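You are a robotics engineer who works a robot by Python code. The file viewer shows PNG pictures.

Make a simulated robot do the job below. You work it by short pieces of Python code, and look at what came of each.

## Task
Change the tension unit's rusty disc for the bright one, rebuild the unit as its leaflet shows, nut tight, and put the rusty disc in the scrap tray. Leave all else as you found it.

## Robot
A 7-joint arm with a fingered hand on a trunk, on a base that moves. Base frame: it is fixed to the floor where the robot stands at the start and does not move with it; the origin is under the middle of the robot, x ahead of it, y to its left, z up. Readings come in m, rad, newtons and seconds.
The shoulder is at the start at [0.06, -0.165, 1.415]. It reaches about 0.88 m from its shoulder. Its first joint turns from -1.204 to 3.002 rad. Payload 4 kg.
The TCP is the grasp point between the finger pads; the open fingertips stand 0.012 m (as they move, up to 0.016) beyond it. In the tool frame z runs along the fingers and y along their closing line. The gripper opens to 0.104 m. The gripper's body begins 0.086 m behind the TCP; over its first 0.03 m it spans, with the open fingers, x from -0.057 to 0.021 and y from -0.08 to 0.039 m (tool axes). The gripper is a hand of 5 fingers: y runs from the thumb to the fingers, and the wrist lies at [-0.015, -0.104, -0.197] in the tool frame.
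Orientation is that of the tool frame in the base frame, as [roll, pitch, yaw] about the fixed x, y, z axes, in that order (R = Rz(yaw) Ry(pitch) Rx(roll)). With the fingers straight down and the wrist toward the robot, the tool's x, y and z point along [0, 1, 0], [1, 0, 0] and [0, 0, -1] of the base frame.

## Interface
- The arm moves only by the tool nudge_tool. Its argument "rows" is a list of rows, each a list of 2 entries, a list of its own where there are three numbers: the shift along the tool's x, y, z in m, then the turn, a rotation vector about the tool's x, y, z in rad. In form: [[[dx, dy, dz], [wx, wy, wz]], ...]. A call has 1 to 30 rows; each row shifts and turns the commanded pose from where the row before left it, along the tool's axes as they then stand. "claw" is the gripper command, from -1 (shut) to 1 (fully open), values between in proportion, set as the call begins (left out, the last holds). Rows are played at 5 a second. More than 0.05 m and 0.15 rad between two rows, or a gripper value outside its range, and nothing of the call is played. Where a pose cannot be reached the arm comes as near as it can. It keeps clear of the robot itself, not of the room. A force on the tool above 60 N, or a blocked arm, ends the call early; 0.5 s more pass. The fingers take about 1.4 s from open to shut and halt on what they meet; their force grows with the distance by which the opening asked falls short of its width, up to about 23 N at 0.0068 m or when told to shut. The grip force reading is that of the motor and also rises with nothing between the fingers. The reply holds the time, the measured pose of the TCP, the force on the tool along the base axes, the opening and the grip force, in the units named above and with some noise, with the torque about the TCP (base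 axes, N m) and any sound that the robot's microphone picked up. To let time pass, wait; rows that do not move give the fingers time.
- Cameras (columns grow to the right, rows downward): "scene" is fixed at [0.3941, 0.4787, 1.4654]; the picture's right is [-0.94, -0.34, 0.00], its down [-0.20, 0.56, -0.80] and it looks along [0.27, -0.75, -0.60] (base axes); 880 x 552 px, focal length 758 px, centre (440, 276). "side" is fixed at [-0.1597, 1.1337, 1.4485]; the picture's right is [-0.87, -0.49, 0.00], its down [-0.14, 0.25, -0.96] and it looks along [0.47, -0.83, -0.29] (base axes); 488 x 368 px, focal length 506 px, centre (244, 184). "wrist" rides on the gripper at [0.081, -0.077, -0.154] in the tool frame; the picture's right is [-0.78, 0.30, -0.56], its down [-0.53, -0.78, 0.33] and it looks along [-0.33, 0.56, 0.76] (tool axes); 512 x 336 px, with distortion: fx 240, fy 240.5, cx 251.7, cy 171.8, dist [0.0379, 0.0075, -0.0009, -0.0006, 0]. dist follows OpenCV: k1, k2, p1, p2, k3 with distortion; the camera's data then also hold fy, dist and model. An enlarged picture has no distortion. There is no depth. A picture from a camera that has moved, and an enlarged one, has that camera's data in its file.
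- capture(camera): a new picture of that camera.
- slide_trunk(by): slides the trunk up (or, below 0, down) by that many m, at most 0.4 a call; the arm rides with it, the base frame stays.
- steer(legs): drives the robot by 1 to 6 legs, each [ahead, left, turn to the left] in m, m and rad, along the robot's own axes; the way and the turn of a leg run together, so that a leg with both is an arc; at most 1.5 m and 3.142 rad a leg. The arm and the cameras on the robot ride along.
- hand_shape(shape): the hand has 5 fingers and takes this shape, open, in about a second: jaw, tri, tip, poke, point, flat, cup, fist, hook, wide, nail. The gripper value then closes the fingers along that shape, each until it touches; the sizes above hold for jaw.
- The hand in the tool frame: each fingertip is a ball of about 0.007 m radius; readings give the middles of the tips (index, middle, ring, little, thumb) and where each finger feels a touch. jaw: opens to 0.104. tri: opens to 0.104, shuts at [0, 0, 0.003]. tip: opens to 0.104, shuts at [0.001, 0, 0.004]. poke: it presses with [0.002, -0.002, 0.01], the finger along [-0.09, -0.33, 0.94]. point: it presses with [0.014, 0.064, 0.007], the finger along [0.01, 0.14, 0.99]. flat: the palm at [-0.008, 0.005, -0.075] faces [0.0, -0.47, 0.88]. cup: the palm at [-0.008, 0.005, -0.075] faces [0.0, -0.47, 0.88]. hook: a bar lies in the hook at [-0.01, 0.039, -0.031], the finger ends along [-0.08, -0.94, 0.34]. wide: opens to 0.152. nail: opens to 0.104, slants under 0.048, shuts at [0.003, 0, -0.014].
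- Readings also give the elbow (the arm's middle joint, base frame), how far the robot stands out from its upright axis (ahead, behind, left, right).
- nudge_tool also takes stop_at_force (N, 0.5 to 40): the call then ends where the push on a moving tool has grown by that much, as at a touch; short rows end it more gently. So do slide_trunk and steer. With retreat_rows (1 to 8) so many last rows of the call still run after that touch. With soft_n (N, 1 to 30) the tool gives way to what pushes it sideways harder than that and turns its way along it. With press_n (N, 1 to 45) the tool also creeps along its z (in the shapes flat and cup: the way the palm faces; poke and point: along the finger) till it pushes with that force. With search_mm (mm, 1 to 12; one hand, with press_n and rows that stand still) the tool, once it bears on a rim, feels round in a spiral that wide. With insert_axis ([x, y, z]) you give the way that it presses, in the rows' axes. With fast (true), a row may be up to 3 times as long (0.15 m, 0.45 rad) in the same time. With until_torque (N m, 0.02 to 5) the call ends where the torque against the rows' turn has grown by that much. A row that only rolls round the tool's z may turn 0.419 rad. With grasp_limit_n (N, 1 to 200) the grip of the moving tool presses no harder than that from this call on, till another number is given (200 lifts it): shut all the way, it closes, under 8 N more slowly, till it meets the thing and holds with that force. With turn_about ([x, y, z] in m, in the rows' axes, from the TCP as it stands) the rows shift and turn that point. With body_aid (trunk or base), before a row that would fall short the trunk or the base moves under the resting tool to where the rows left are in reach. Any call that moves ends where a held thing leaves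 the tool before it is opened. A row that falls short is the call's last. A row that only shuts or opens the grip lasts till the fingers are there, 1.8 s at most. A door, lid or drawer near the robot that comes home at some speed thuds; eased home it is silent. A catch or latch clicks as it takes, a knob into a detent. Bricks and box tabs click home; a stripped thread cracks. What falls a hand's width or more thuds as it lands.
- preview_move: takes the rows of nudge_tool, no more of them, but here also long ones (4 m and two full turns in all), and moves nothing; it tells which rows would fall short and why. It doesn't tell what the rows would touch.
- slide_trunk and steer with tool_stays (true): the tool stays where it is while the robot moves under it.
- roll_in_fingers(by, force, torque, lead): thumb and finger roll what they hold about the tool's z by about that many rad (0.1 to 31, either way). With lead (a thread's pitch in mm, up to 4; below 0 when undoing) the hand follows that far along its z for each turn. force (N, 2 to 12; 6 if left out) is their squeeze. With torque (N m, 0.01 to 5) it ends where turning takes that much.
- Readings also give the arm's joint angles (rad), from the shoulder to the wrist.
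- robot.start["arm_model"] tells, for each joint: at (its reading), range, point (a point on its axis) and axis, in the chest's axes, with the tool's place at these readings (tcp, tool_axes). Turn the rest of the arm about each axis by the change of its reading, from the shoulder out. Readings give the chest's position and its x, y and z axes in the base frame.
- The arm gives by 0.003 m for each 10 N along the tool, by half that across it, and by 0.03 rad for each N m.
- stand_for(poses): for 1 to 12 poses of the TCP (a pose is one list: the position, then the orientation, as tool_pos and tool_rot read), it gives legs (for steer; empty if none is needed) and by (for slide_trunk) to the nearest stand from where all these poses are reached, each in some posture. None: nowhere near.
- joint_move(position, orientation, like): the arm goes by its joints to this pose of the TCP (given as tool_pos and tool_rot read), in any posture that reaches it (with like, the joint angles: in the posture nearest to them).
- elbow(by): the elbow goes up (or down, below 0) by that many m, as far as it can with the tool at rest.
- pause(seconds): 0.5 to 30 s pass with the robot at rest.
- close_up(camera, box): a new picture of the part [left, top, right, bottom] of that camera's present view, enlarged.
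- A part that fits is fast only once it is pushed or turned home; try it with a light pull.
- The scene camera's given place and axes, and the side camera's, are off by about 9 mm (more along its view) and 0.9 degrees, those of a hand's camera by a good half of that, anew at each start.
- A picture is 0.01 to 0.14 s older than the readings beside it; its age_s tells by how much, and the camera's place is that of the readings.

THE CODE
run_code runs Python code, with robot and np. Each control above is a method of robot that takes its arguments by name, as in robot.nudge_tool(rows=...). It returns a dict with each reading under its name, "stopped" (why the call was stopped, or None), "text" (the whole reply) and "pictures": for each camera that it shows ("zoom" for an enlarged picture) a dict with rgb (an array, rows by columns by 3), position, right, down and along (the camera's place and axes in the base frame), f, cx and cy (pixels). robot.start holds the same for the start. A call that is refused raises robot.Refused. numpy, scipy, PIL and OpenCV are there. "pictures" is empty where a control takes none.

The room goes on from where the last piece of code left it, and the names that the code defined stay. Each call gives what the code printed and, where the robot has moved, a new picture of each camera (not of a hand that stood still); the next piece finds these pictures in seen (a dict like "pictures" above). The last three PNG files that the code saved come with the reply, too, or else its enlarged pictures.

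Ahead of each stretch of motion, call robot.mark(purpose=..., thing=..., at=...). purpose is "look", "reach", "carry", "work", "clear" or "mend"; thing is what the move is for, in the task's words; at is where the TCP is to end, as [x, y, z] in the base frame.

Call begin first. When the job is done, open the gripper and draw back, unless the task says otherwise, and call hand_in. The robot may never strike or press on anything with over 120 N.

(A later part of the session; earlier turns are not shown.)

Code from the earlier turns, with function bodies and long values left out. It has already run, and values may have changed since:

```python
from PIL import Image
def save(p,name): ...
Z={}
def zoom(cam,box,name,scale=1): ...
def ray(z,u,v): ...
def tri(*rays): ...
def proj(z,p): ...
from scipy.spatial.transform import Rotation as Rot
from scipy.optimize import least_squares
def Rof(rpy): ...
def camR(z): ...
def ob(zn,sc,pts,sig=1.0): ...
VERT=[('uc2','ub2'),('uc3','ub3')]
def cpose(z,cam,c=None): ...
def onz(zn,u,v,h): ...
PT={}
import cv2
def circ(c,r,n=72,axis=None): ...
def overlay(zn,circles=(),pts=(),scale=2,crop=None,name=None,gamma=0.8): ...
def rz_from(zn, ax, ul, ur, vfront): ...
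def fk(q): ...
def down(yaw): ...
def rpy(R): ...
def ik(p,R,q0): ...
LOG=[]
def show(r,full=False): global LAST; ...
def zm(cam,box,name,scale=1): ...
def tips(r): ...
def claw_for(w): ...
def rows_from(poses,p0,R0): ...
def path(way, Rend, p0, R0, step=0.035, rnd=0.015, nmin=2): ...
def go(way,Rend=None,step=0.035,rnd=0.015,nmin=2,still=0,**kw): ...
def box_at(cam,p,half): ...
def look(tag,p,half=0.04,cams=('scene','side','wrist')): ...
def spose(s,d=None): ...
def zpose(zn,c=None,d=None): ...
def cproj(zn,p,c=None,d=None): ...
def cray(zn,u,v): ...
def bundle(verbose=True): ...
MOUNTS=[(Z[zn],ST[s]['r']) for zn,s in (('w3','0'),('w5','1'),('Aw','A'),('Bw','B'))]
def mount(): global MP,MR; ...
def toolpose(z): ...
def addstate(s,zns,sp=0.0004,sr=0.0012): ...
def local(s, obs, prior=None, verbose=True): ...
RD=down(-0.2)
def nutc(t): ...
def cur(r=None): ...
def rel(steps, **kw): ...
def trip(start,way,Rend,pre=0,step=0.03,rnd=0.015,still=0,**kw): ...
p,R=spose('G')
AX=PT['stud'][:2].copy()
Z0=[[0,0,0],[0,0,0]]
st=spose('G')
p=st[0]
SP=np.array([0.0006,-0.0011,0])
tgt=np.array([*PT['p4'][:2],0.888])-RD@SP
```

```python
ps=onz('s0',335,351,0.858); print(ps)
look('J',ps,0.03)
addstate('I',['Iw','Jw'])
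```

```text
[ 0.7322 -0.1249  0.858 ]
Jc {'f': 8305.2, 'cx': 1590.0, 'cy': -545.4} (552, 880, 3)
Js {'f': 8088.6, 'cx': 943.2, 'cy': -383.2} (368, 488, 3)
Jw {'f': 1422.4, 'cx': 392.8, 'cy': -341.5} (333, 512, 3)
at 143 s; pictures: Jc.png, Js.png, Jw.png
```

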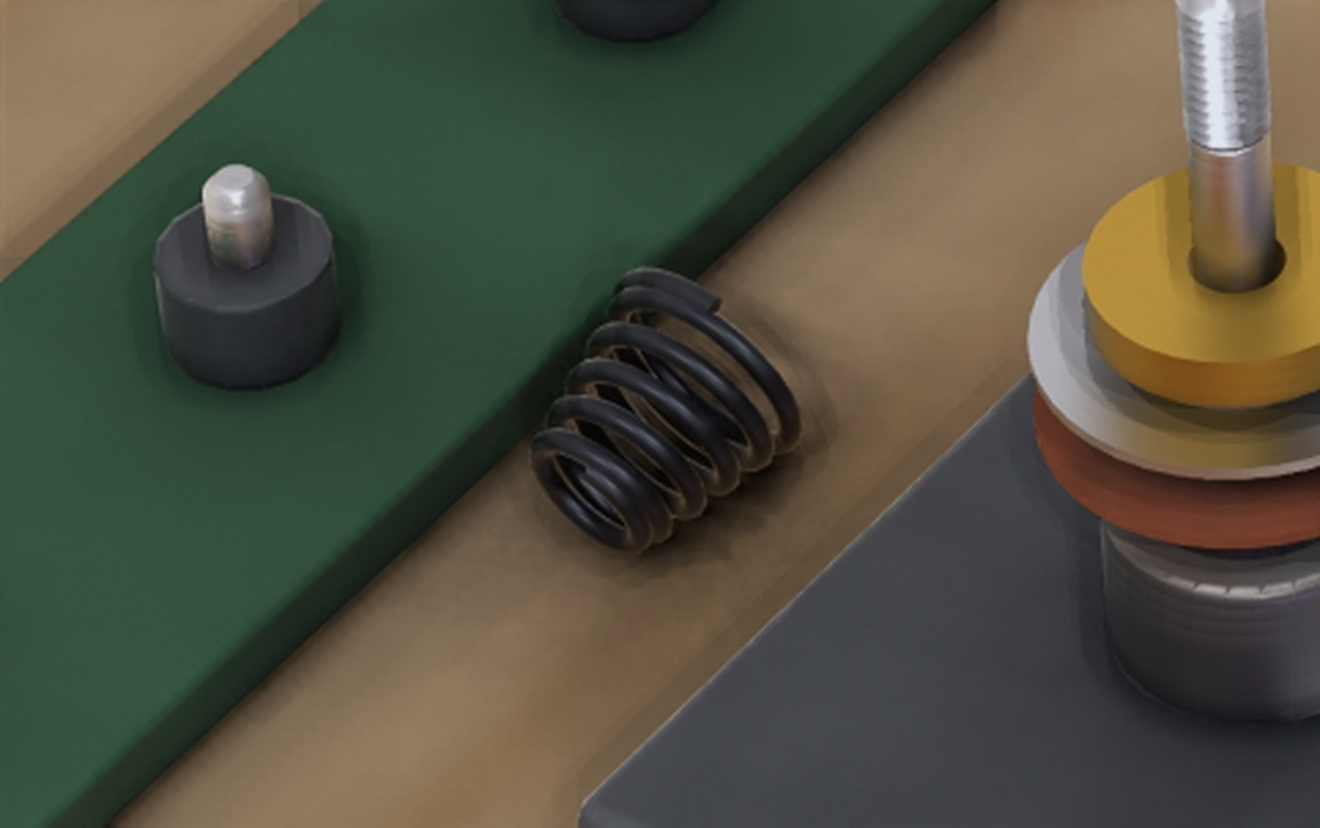

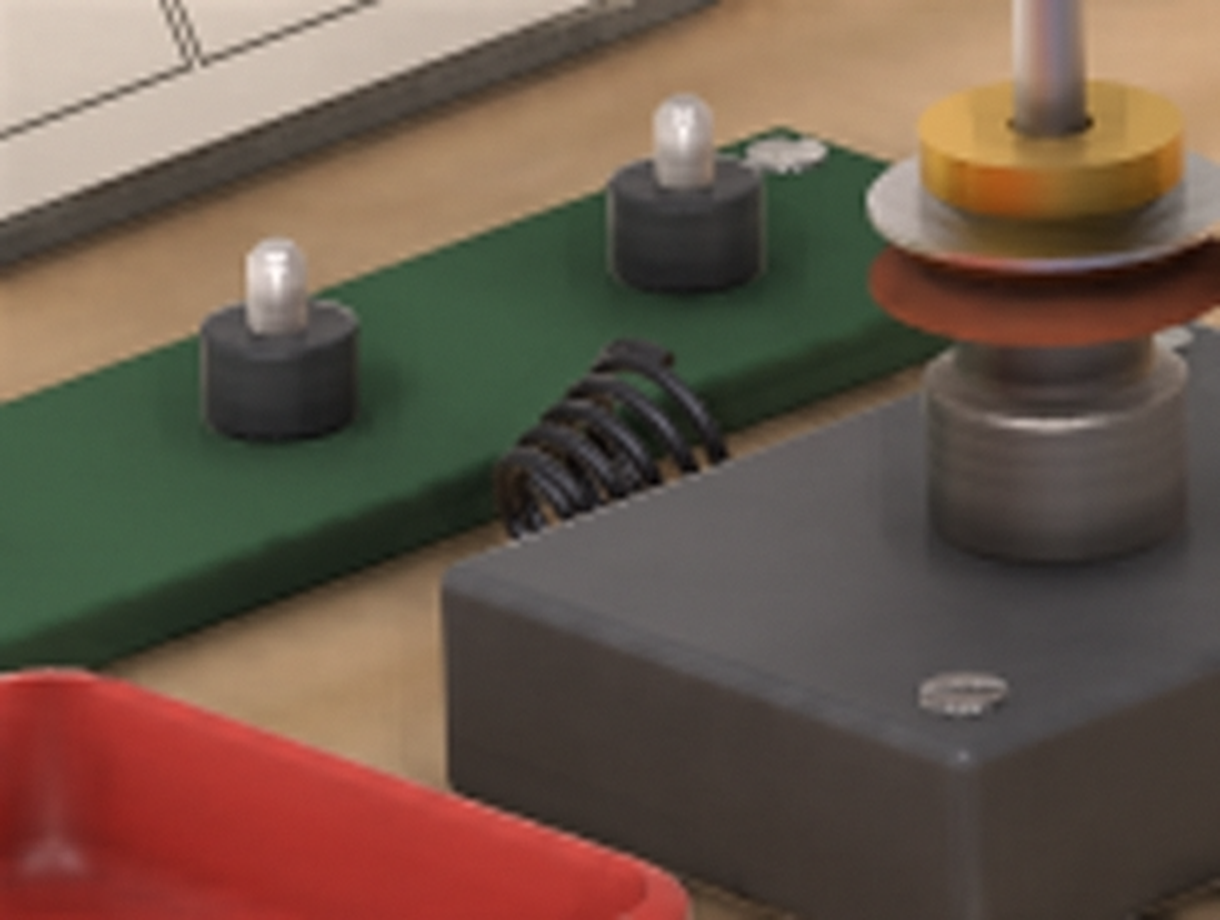

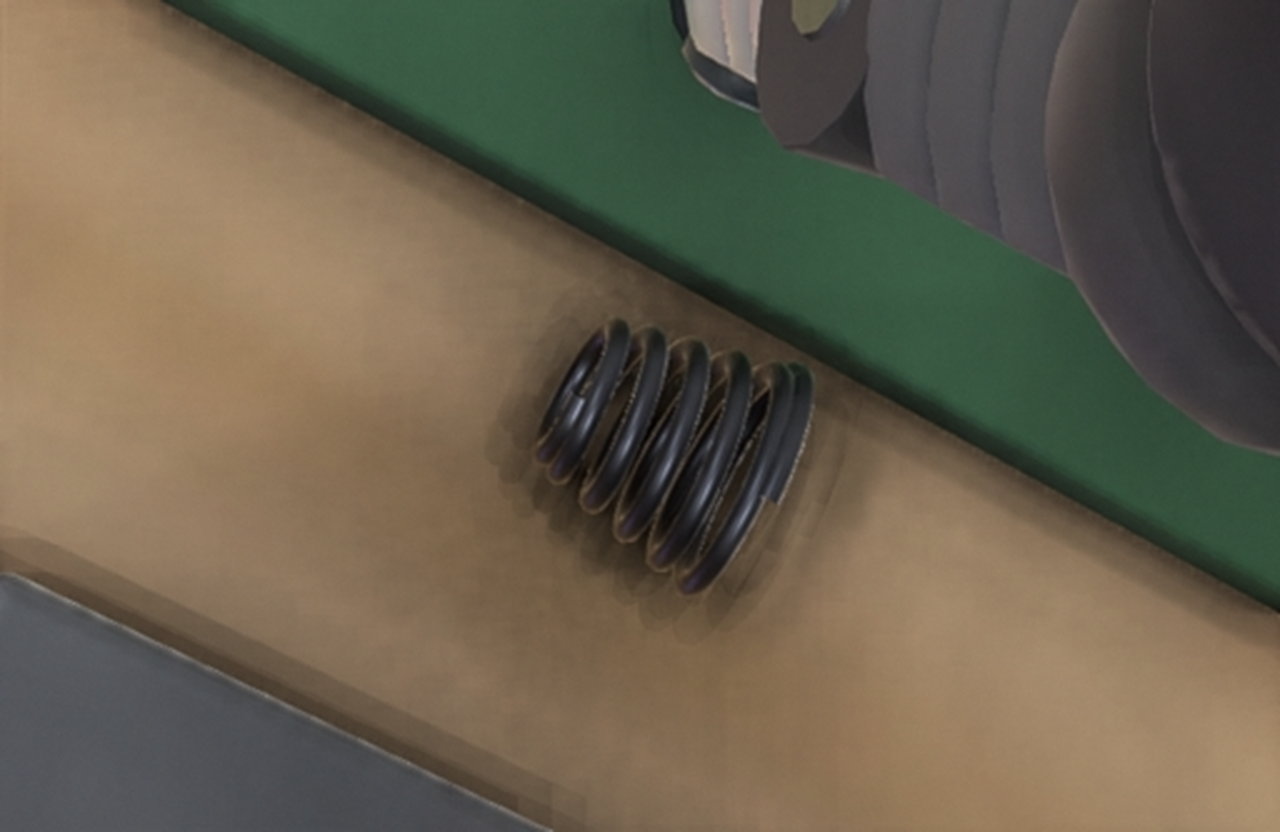

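```python
o=local('I',{'Ic':(1.5,dict(n=(251,787))),'Is':(2.5,dict(n=(163,628))),'Iw':(2.5,dict(n=(114,118),p4=(623,459)))})
NUTP=o['n']; print(NUTP-PT['p3'])
RT=RD@Rot.from_rotvec([-0.025,0,0]).as_matrix()@Rot.from_rotvec([0,0.08,0]).as_matrix()
print('hand leans to',RT@[0,0,-1], 'tips z',(RT@[0,0.019,0.0042])[2],(RT@[0,-0.021,0.0032])[2])
PIN=np.array([0.0003,-0.001,0.0037])
st=spose('I'); p=st[0]
tgt=np.array([*AX,0.8957])-RT@PIN
robot.mark(purpose='reach',thing="tension unit's upper disc with the washer",at=tgt.tolist())
r=trip(st,[[0.72,-0.099,0.956],[tgt[0],tgt[1],0.956],tgt],RT,step=0.02,rnd=[0.02,0.012],claw=claw_for(0.040))
look('K',[*AX,0.905],0.032)
```

```text
hand [ 0.7509 -0.0894  0.9376] off [-0.0006 -0.0005  0.     -0.0002  0.0003 -0.0001] res [ 0.3 -0.2 -0.3  0.2 -0.1 -0.1  0.3  0.5]
n [ 0.7841 -0.0347  0.8773] tool [0.0596 0.0224 0.0605]
[-0.0004  0.0012  0.0072]
hand leans to [-0.0403 -0.0734  0.9965] tips z -0.0037103084099912647 -0.0037137140245867154
time_s: 145.6
tool_pos: [0.6766, -0.111, 0.8996]
tool_rot: [3.115, -0.079, 1.373]
force: [0.4, 0.0, -0.2]
torque: [0.02, 0.0, 0.02]
opening: 0.0405
grasp_force: 0.0
shape: tip
fingertips: [[-0.0003, 0.0269, 0.0043], [-0.0082, -0.0046, -0.047], [-0.0242, -0.0075, -0.0549], [-0.0353, -0.0073, -0.0618], [0.0003, -0.0284, 0.0024]]
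joint angles: [0.159, 0.74, -0.703, 1.768, 0.115, -0.958, 1.093]
elbow: [0.3048, -0.2958, 1.1608]
joints allow a turn about the tool's z of: [3.316, -0.873]
trunk travel left (down, up): [-0.909, 0.001]
robot x, y, heading: [0.1906, 0.0865, -0.006]
stands out: [0.539, 0.24, 0.24, 0.469]
chest position: [0.1937, 0.0861, 1.4139]
chest axes: [[1.0, -0.0041, -0.0015], [0.0041, 1.0, 0.0028], [0.0015, -0.0028, 1.0]]
aim [ 0.6781 -0.1092  0.8994] stopped None
Kc {'f': 7305.1, 'cx': 1113.9, 'cy': -337.2} (552, 880, 3)
Ks {'f': 8088.6, 'cx': 767.2, 'cy': -235.2} (368, 488, 3)
Kw {'f': 943.7, 'cx': 278.0, 'cy': -0.4} (333, 512, 3)
at 146 s; pictures: scene, wrist, side, Kc.png, Ks.png, Kw.png
```

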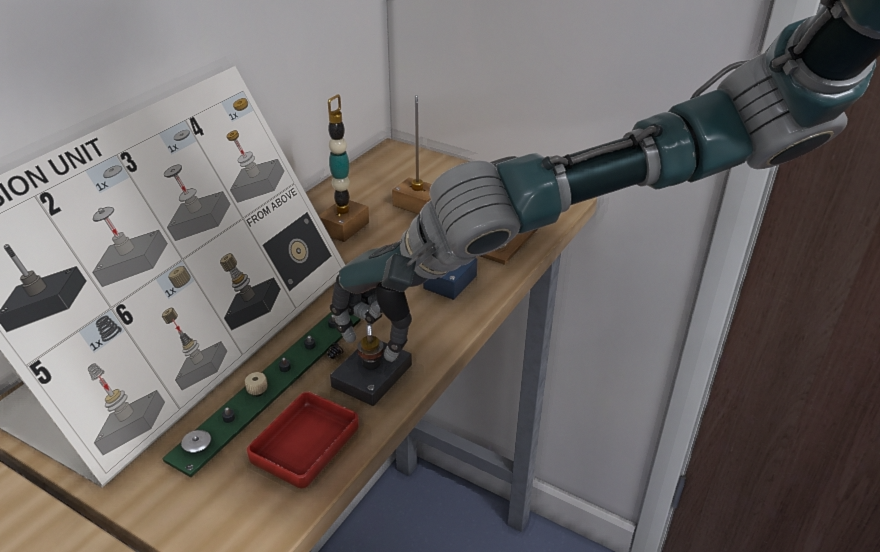

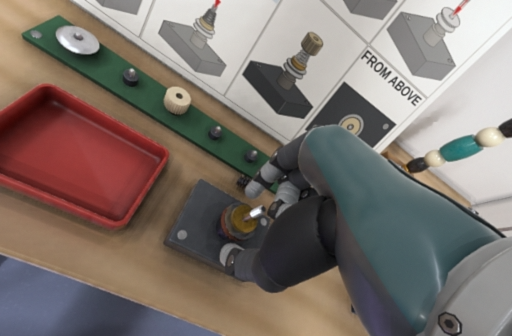

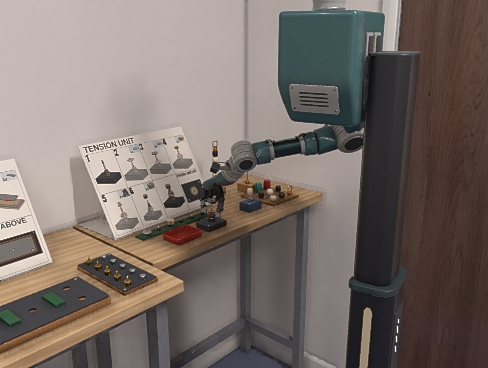

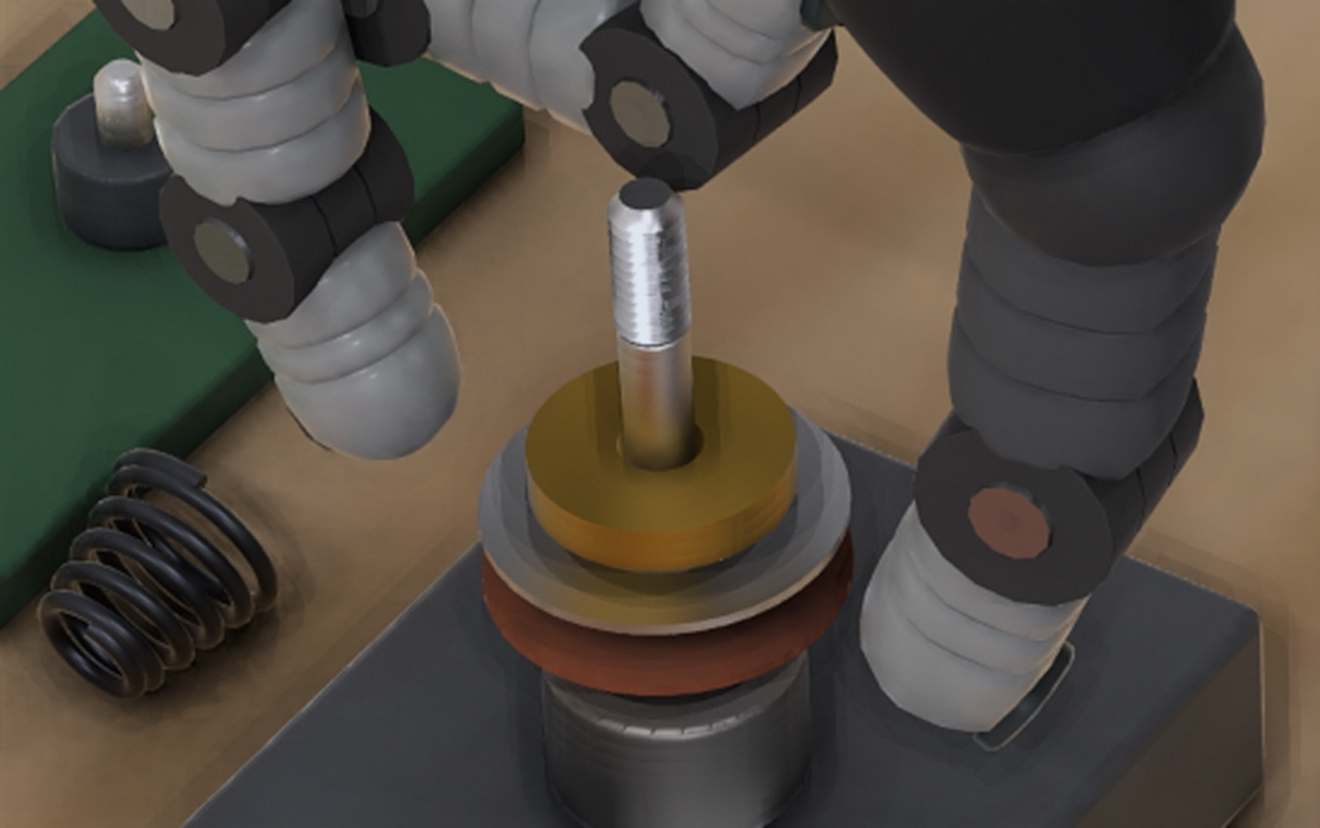

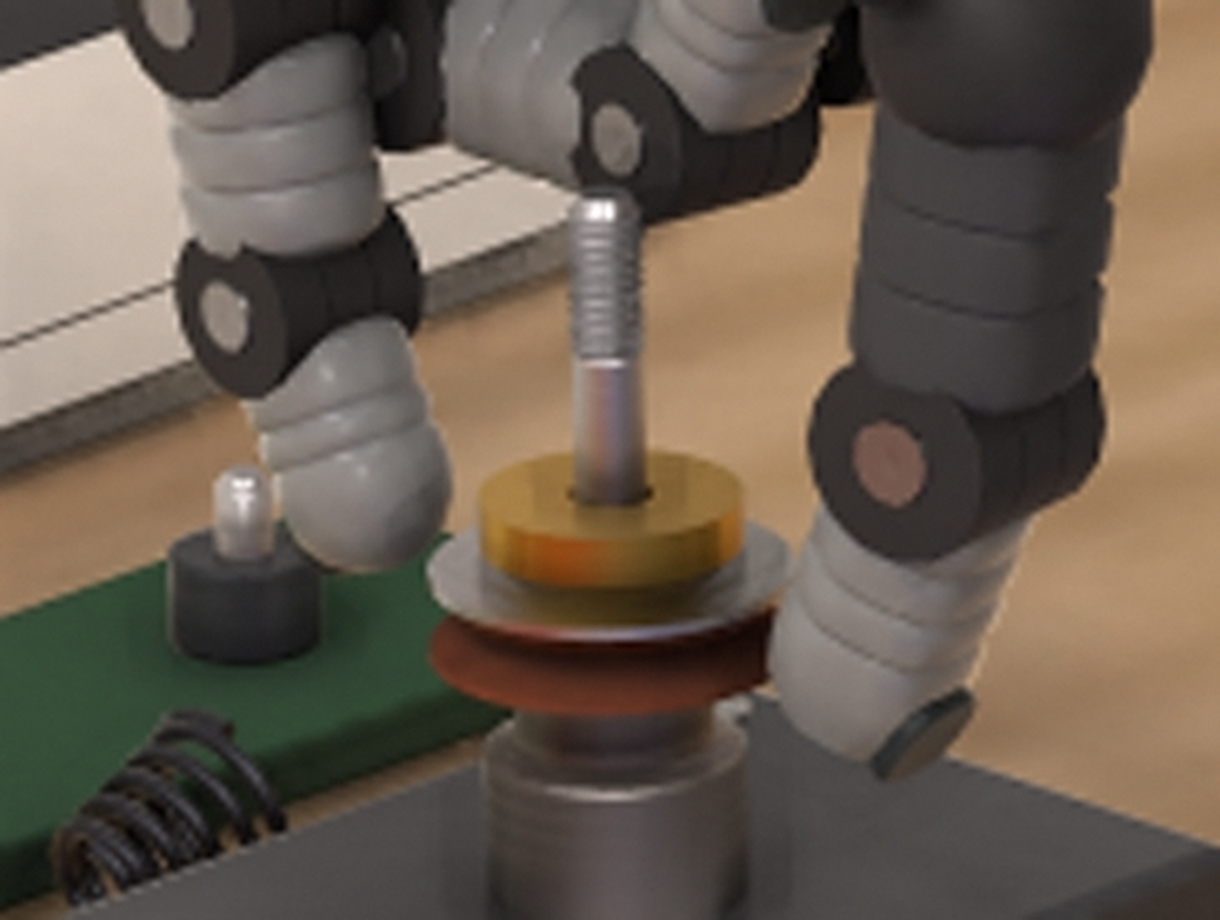

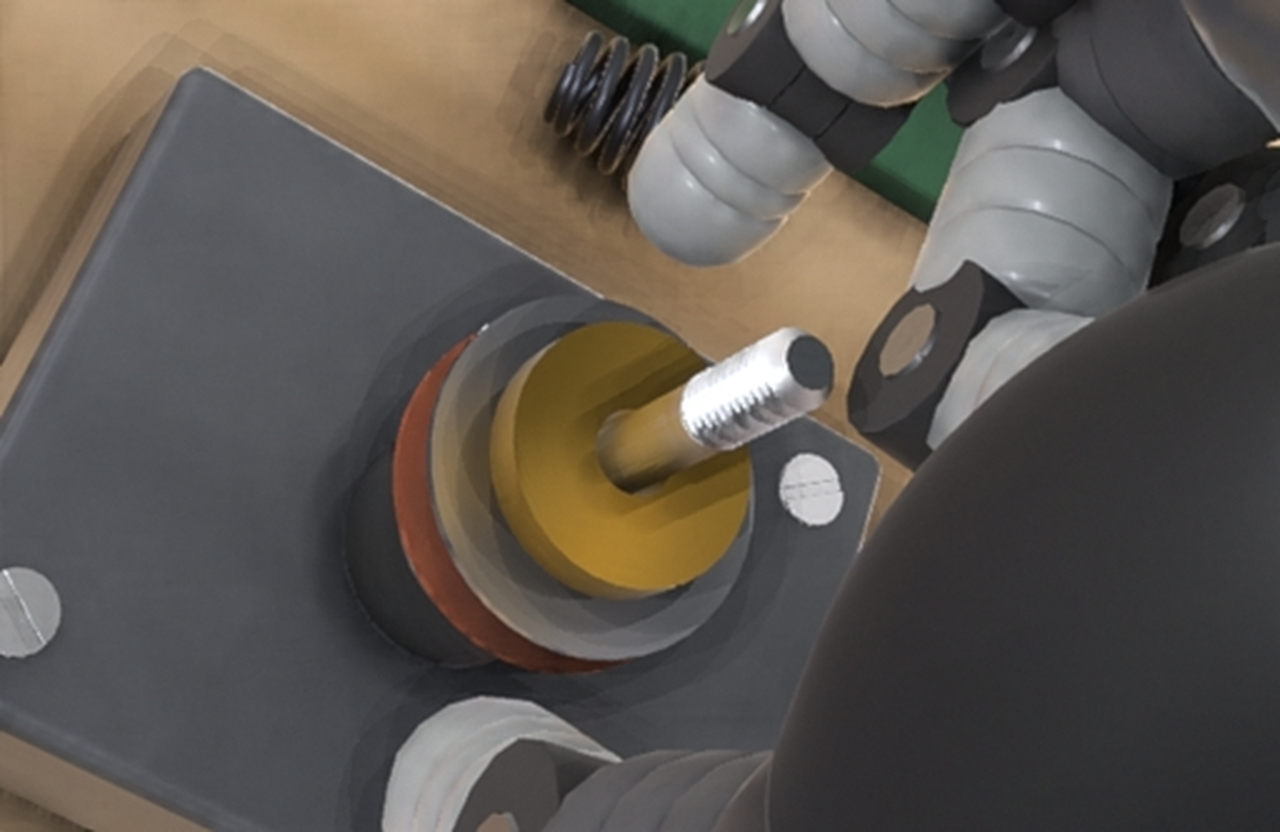

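```python
addstate('K',['Kw']); MOUNTS.append((Z['Kw'],LOG[-1]))
o=local('K',{'Kc':(1.5,dict(hm=(639,113),ht=(1008,521),hi=(221,252))),'Ks':(2.5,dict(hm=(616,139),ht=(889,463),hi=(224,316))),'Kw':(2.5,dict(hm=(907,340),stud=(810,362),us=(17,612)))})
p,R=spose('K'); print('pinch',p+R@PIN,'want',AX,0.8957); print('tips',p+R@np.array(LAST['fingertips'][0]),p+R@np.array(LAST['fingertips'][4]))
def balls(zn,cs,scale,crop,name=None,circles=()):
    im=overlay(zn,circles,scale=scale,name='tmp')
    o_,Rc=zpose(zn)
    for c,rad in cs:
        q=cproj(zn,circ(c,rad,48,axis=(np.array(c)-o_)/np.linalg.norm(np.array(c)-o_)))*scale
        for a in q: cv2.circle(im,(int(a[0]*16),int(a[1]*16)),14,(255,0,255),-1,cv2.LINE_AA,4)
    Image.fromarray(im[int(crop[1]*scale):int(crop[3]*scale),int(crop[0]*scale):int(crop[2]*scale)]).save((name or 'ov_'+zn)+'.png')
cs=[(p+R@np.array(LAST['fingertips'][0]),0.007),(p+R@np.array(LAST['fingertips'][4]),0.0075)]
balls('Ks',cs,3.5,(60,100,420,340),circles=[([*AX,0.8961],0.0145)]);balls('Kc',cs,2,(130,130,760,520),circles=[([*AX,0.8961],0.0145)])
import os; os.remove('tmp.png')
```

```text
hand [ 0.6778 -0.1098  0.8996] off [-0.0008 -0.0011  0.0006  0.0005 -0.0003 -0.0002] res [ 0.4  0.1  0.1 -0.   0.2 -0.1 -0.4  0.  -0.1  0.  -0.3  0.1  0.2 -0.3
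  0.6  0.9 -0.4 -0.3]
hi [ 0.7146 -0.1094  0.9101] tool [ 0.0085  0.0362 -0.009 ]
hm [ 0.6805 -0.1148  0.9291] tool [-0.0021  0.0044 -0.0297]
ht [ 0.6428 -0.0954  0.915 ] tool [ 0.0084 -0.0369 -0.0157]
pinch [ 0.6771 -0.1091  0.8959] want [ 0.6773 -0.1084] 0.8957
tips [ 0.7043 -0.1152  0.8959] [ 0.6502 -0.1037  0.8965]
at 146 s; pictures: ov_Ks.png, ov_Kc.png
```

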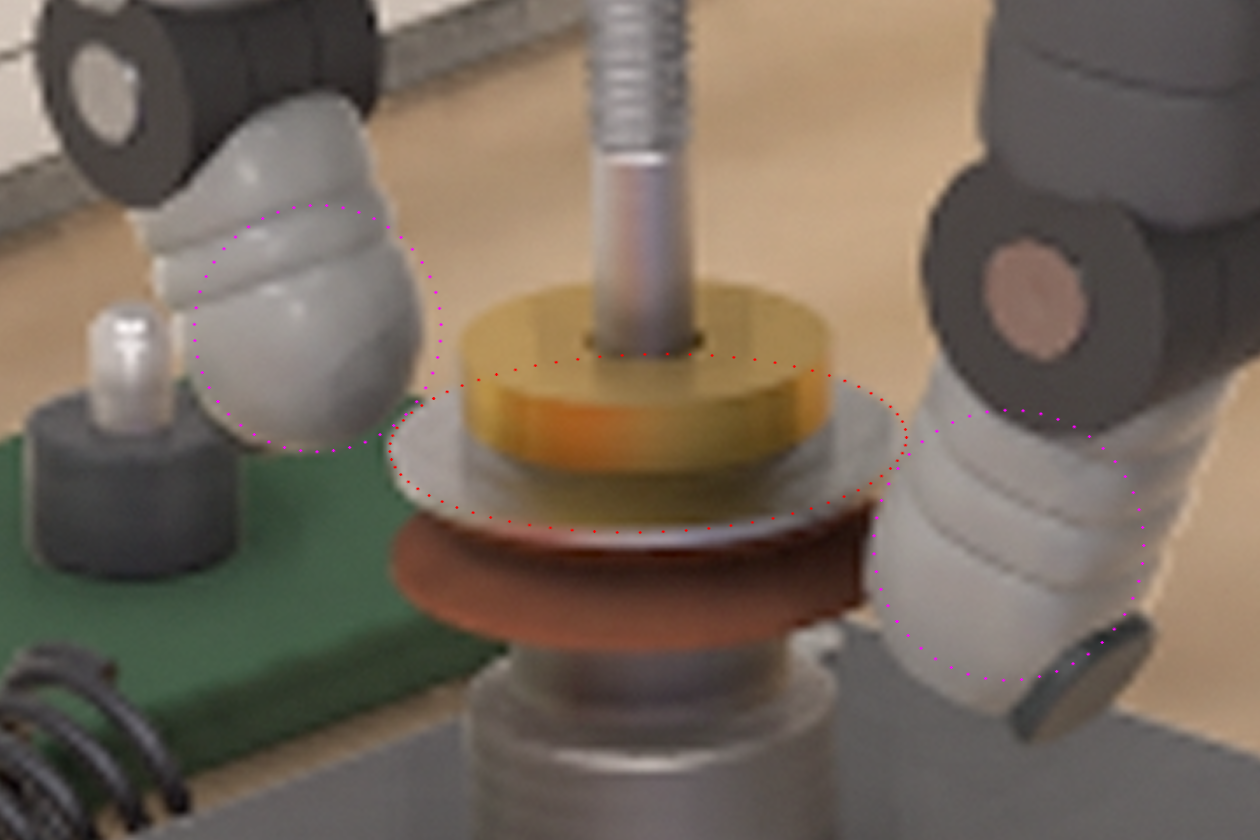

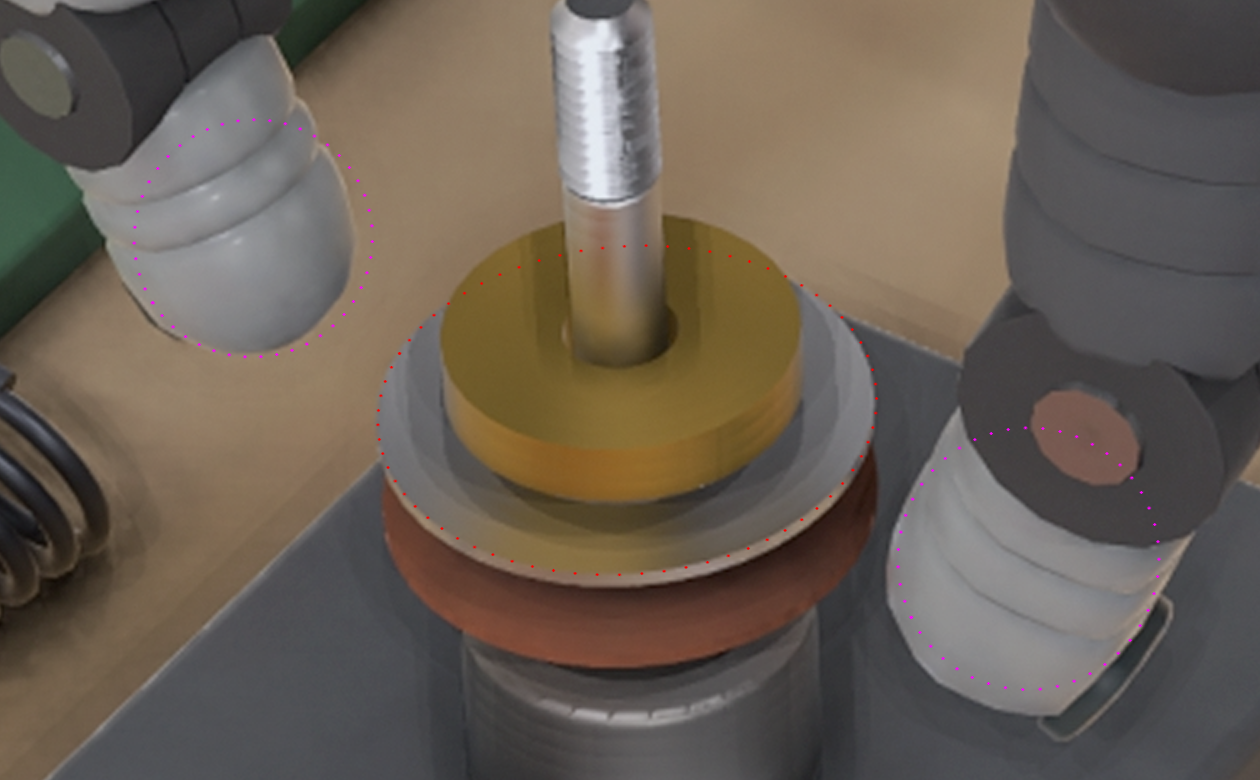

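```python
R=Rof(LAST['tool_rot'])
robot.mark(purpose='reach',thing="tension unit's upper disc with the washer",at=[0.678,-0.1092,0.8993])
r=show(robot.nudge_tool(rows=[[(R.T@[0.0001,0.0006,-0.0004]).tolist(),[0,0,0]]]+[Z0]*5,claw=-1,grasp_limit_n=4))
look('L',[*AX,0.905],0.032)
```

```text
time_s: 147.8
tool_pos: [0.6783, -0.1093, 0.8995]
tool_rot: [3.115, -0.078, 1.373]
force: [-1.4, -0.2, 0.2]
mean force: [-1.51, 0.0, -0.16]
torque: [-0.01, 0.0, 0.01]
opening: 0.0227
grasp_force: 4.1
shape: tip
fingertips: [[-0.0002, 0.018, 0.0036], [-0.008, -0.0039, -0.0556], [-0.0246, -0.0059, -0.0616], [-0.0371, -0.0055, -0.0688], [0.0002, -0.0208, 0.0032]]
touch: [[0.0006, 0.0133, 0.0017], -, -, -, [-0.0004, -0.0136, 0.0014]]
joint angles: [0.161, 0.735, -0.703, 1.765, 0.112, -0.958, 1.093]
elbow: [0.3065, -0.2976, 1.1608]
joints allow a turn about the tool's z of: [3.316, -0.873]
trunk travel left (down, up): [-0.909, 0.001]
robot x, y, heading: [0.1906, 0.0865, -0.006]
stands out: [0.532, 0.24, 0.24, 0.468]
chest position: [0.1934, 0.0861, 1.4139]
chest axes: [[1.0, -0.0041, -0.0013], [0.0041, 1.0, 0.0028], [0.0012, -0.0028, 1.0]]
Lc {'f': 7305.1, 'cx': 1113.9, 'cy': -337.2} (552, 880, 3)
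Ls {'f': 8088.6, 'cx': 767.2, 'cy': -235.2} (368, 488, 3)
Lw {'f': 941.9, 'cx': 271.0, 'cy': -10.6} (333, 512, 3)
at 148 s; pictures: scene, wrist, side, Lc.png, Ls.png, Lw.png
```

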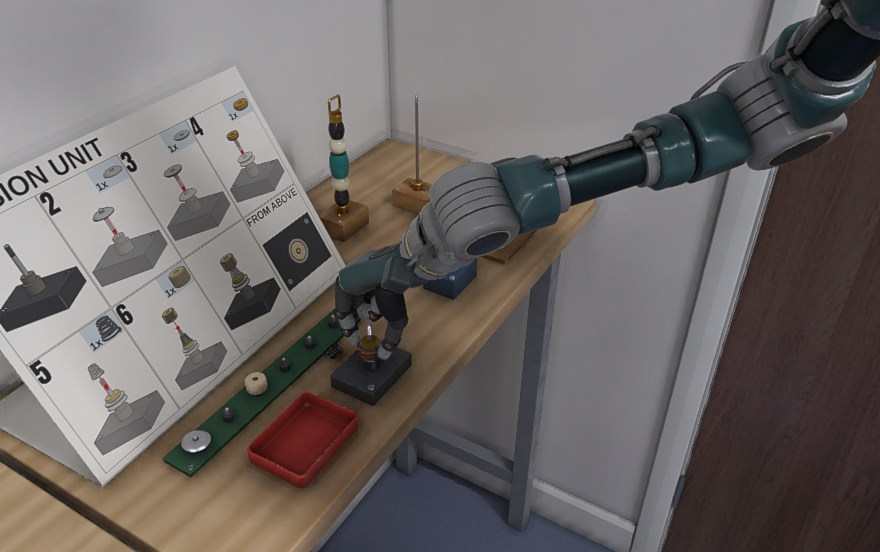

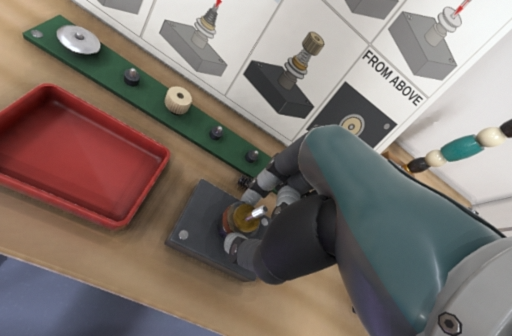

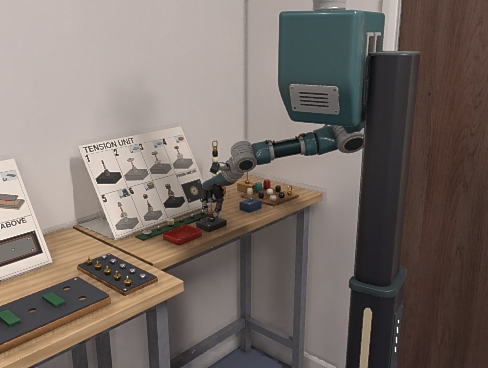

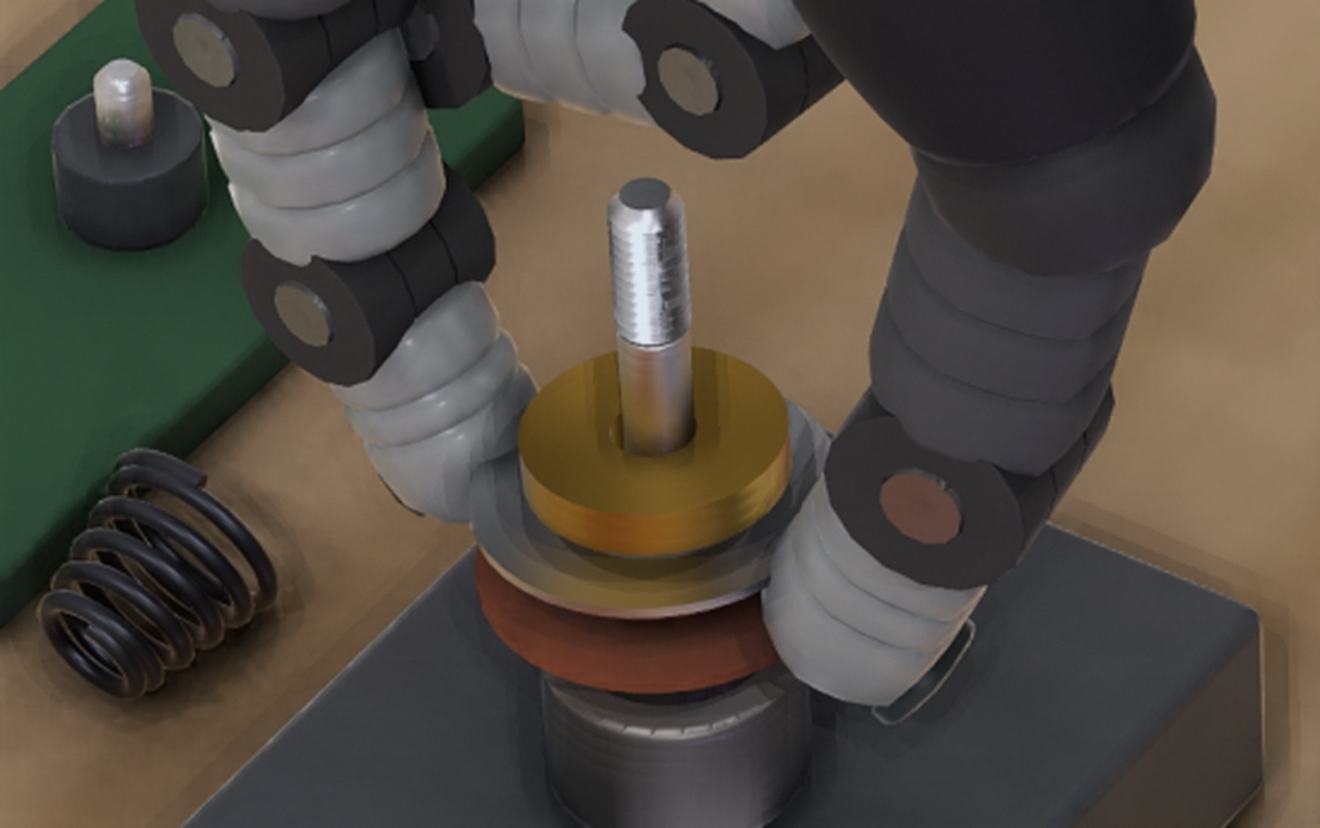

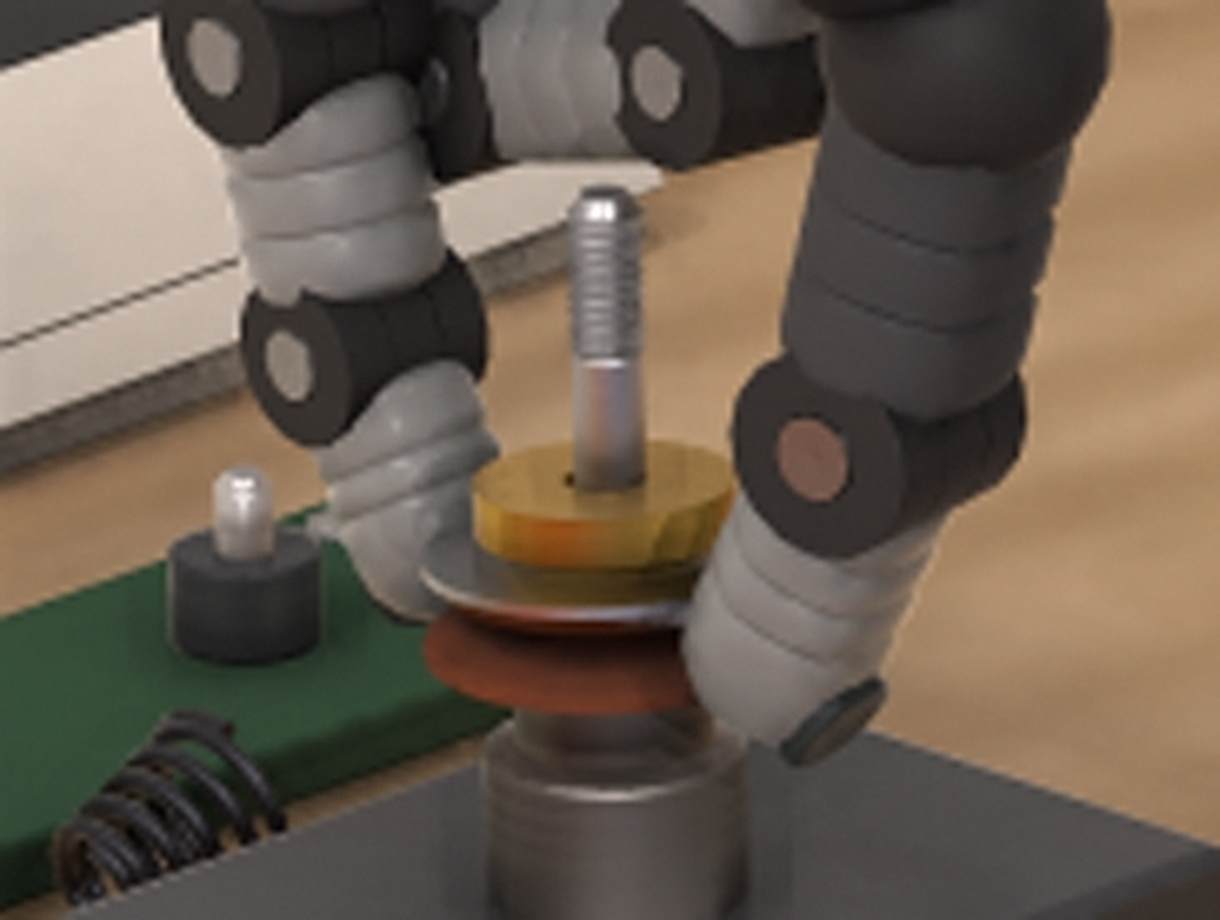

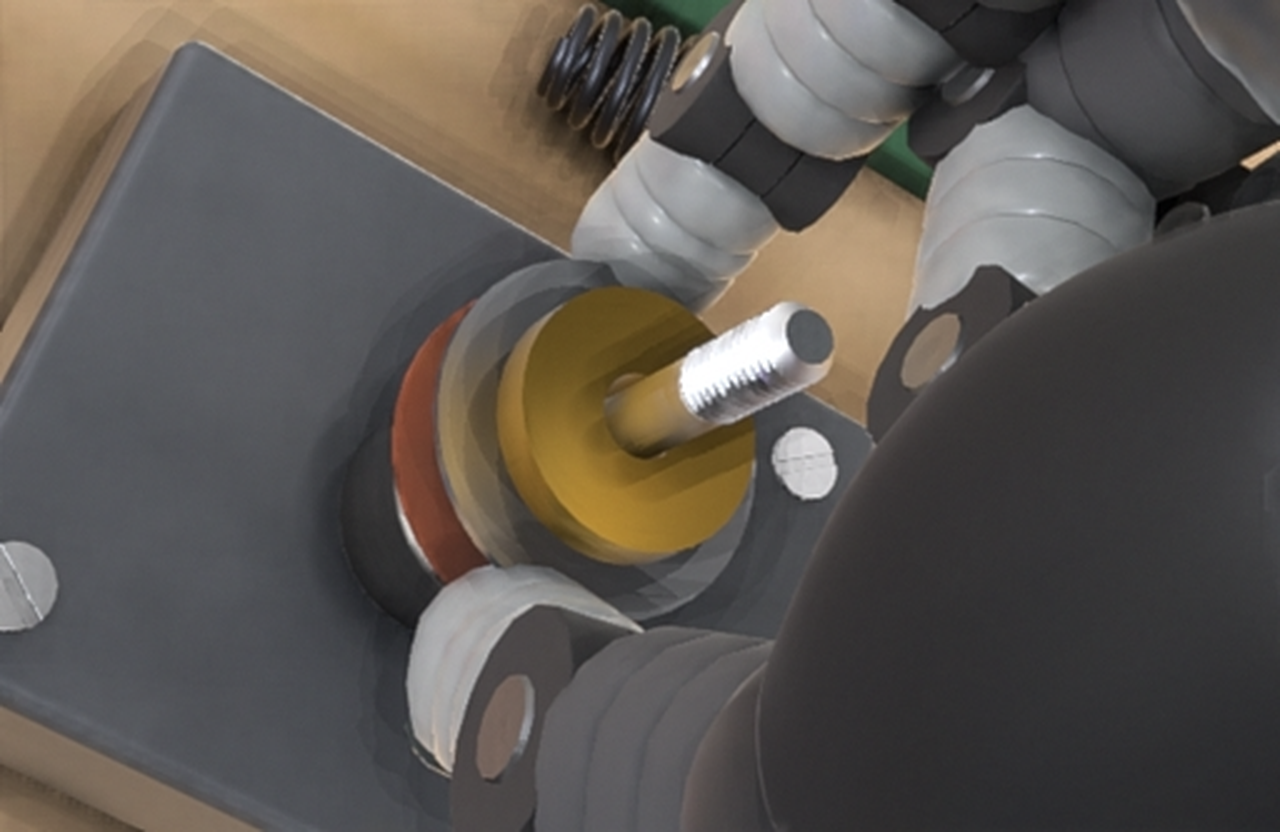

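```python
from scipy.ndimage import map_coordinates, gaussian_filter
def axv(t): a=np.array([t[0],t[1],1.0]); return a/np.linalg.norm(a)
def ring(c,ax,dz,r,ang):
    e1=np.cross([0,1,0],ax);e1/=np.linalg.norm(e1);e2=np.cross(ax,e1)
    return c+ax*dz+r*(np.outer(np.cos(ang),e1)+np.outer(np.sin(ang),e2))
def fitbody(views,rings,c,t=(0,0),rng_mm=(1.2,0.7,0.4,0.3),tp=0.3,draw=True,mask=None,cp=None):
    # rings: (dz,r,'all'|'front'|'back'); edges are searched along the normals of the projected rings
    x=np.r_[c,t].astype(float); x00=x.copy(); ang=np.linspace(0,2*np.pi,120,endpoint=False)
    G={zn:gaussian_filter((np.asarray(Z[zn]['rgb'])/255.)**0.6,(1,1,0)) for zn in views}
    for rm in rng_mm:
        M=[]
        for zn in views:
            o_,_=zpose(zn); ppm=Z[zn]['f']/np.linalg.norm(x[:3]-o_)/1000
            for dz,r,mode in rings:
                ax=axv(x[3:]); P=ring(x[:3],ax,dz,r,ang); q=cproj(zn,P); q2=cproj(zn,ring(x[:3],ax,dz,r,ang+0.01))
                tn=q2-q; nn=np.stack([tn[:,1],-tn[:,0]],1); nn/=np.linalg.norm(nn,axis=1)[:,None]
                rad=(P-(x[:3]+ax*dz))/r; vd=o_-x[:3]; vd-=ax*(vd@ax); vd/=np.linalg.norm(vd); fr=rad@vd
                ok=np.ones(len(ang),bool) if mode=='all' else (fr>0.1 if mode=='front' else fr<0.1)
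                if mask is not None: ok&=mask(zn,P,rad,fr)
                s=np.arange(-rm*ppm-1,rm*ppm+1.01,0.25)
                for i in np.where(ok)[0]:
                    pts=q[i]+np.outer(s,nn[i]); prof=np.stack([map_coordinates(G[zn][...,k],[pts[:,1]-0.5,pts[:,0]-0.5],order=1,mode='nearest') for k in range(3)],1)
                    g=np.linalg.norm(np.gradient(prof,axis=0),axis=1)*4; j=np.argmax(g)
                    if g[j]>0.012 and 0<j<len(s)-1: M.append((zn,dz,r,ang[i],pts[j],nn[i],ppm))
        def res(y):
            ax=axv(y[3:]); out=[]
            for key in sorted({m[:3] for m in M}):
                mm=[m for m in M if m[:3]==key]; q=cproj(key[0],ring(y[:3],ax,key[1],key[2],np.array([m[3] for m in mm])))
                out.append(((q-np.array([m[4] for m in mm]))*np.array([m[5] for m in mm])).sum(1)/mm[0][6]/0.12)
            out.append((y[3:]-x00[3:])/tp)
            return np.concatenate(out)
        so=least_squares(res,x,loss='cauchy',x_scale=[.001]*3+[.05]*2); x=so.x
    print('fit c',x[:3],'tilt',x[3:],'inliers',int((abs(so.fun)<1.5).sum()),'/',len(so.fun))
    return x
def sheet(views,bodies,half=0.022,name='ov',size=640):
    ims=[]
    for zn in views:
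        c=bodies[0][0][:3]; o_,_=zpose(zn); hp=Z[zn]['f']*half/np.linalg.norm(c-o_); q=cproj(zn,c); sc=size/(2*hp)
        A=np.array([[sc,0,-(q[0]-hp)*sc+0.5*sc-0.5],[0,sc,-(q[1]-hp)*sc+0.5*sc-0.5]])
        im=cv2.warpAffine((255*(np.asarray(Z[zn]['rgb'])/255.)**0.75).astype(np.uint8),A,(size,size),flags=cv2.INTER_CUBIC)
        cols=[(255,0,0),(0,255,0),(0,128,255),(255,0,255),(0,255,255),(255,255,0)];k=0
        for x,rings in bodies:
            for dz,r,_ in rings:
                for a in (cproj(zn,ring(x[:3],axv(x[3:]),dz,r,np.linspace(0,2*np.pi,60)))-(q-hp))*sc-0.5: cv2.circle(im,(int(a[0]*16),int(a[1]*16)),14,cols[k%6],-1,cv2.LINE_AA,4)
                k+=1
        ims.append(im)
    Image.fromarray(np.hstack(ims)).save(name+'.png')
addstate('L',['Lw'])
o=local('L',{'Lw':(2.5,dict(stud=(809,335),us=(12,586),hm=(930,351),ht=(505,727),hi=(694,62))),'Lc':(1.5,dict(hm=(689,79),ht=(920,506),hi=(302,314))),'Ls':(2.5,dict(hm=(657,83),ht=(812,460),hi=(289,365)))})
WASH=[(0,0.0104,'all'),(-0.0042,0.0104,'front')]
DUP=[(0,0.0145,'all'),(-0.0009,0.0145,'front')]
def nofing(zn,P,rad,fr): return np.abs(rad@(RD@[0,1,0]))<0.9
xw=fitbody(['Lc','Ls','Lw'],WASH,[AX[0]+0.0005,AX[1],0.9027],(0.03,-0.05),mask=nofing)
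xd=fitbody(['Lc','Ls','Lw'],DUP,xw[:3]-0.006*axv(xw[3:]),xw[3:],mask=lambda zn,P,rad,fr:nofing(zn,P,rad,fr)&(fr>-0.5))
sheet(['Lc','Ls','Lw'],[(xd,DUP),(xw,WASH)])
p,R=spose('L'); print('disc in tool',R.T@(xd[:3]-p),R.T@axv(xd[3:]))
```

```text
hand [ 0.678  -0.1092  0.8985] off [-0.0001  0.0004  0.      0.0004 -0.0004 -0.0002] res [-0.1  1.1 -0.4 -0.2  0.5  0.1 -0.  -0.6 -0.2 -0.5  0.   0.5  0.2  0.2
  0.3 -0.2 -0.3 -0.3  0.4 -0.2 -0.   0.3]
hi [ 0.7066 -0.1068  0.9081] tool [ 0.0088  0.0278 -0.0083]
hm [ 0.6753 -0.113   0.9353] tool [-0.0013 -0.001  -0.0371]
ht [ 0.6502 -0.096   0.9137] tool [ 0.0086 -0.0295 -0.0154]
fit c [ 0.678  -0.1087  0.9031] tilt [ 0.0287 -0.0227] inliers 295 / 336
fit c [ 0.6781 -0.1085  0.8969] tilt [ 0.033  -0.0334] inliers 187 / 236
disc in tool [ 0.0006 -0.0001  0.0016] [ 0.0521  0.0634 -0.9966]
at 148 s; pictures: ov.png
```

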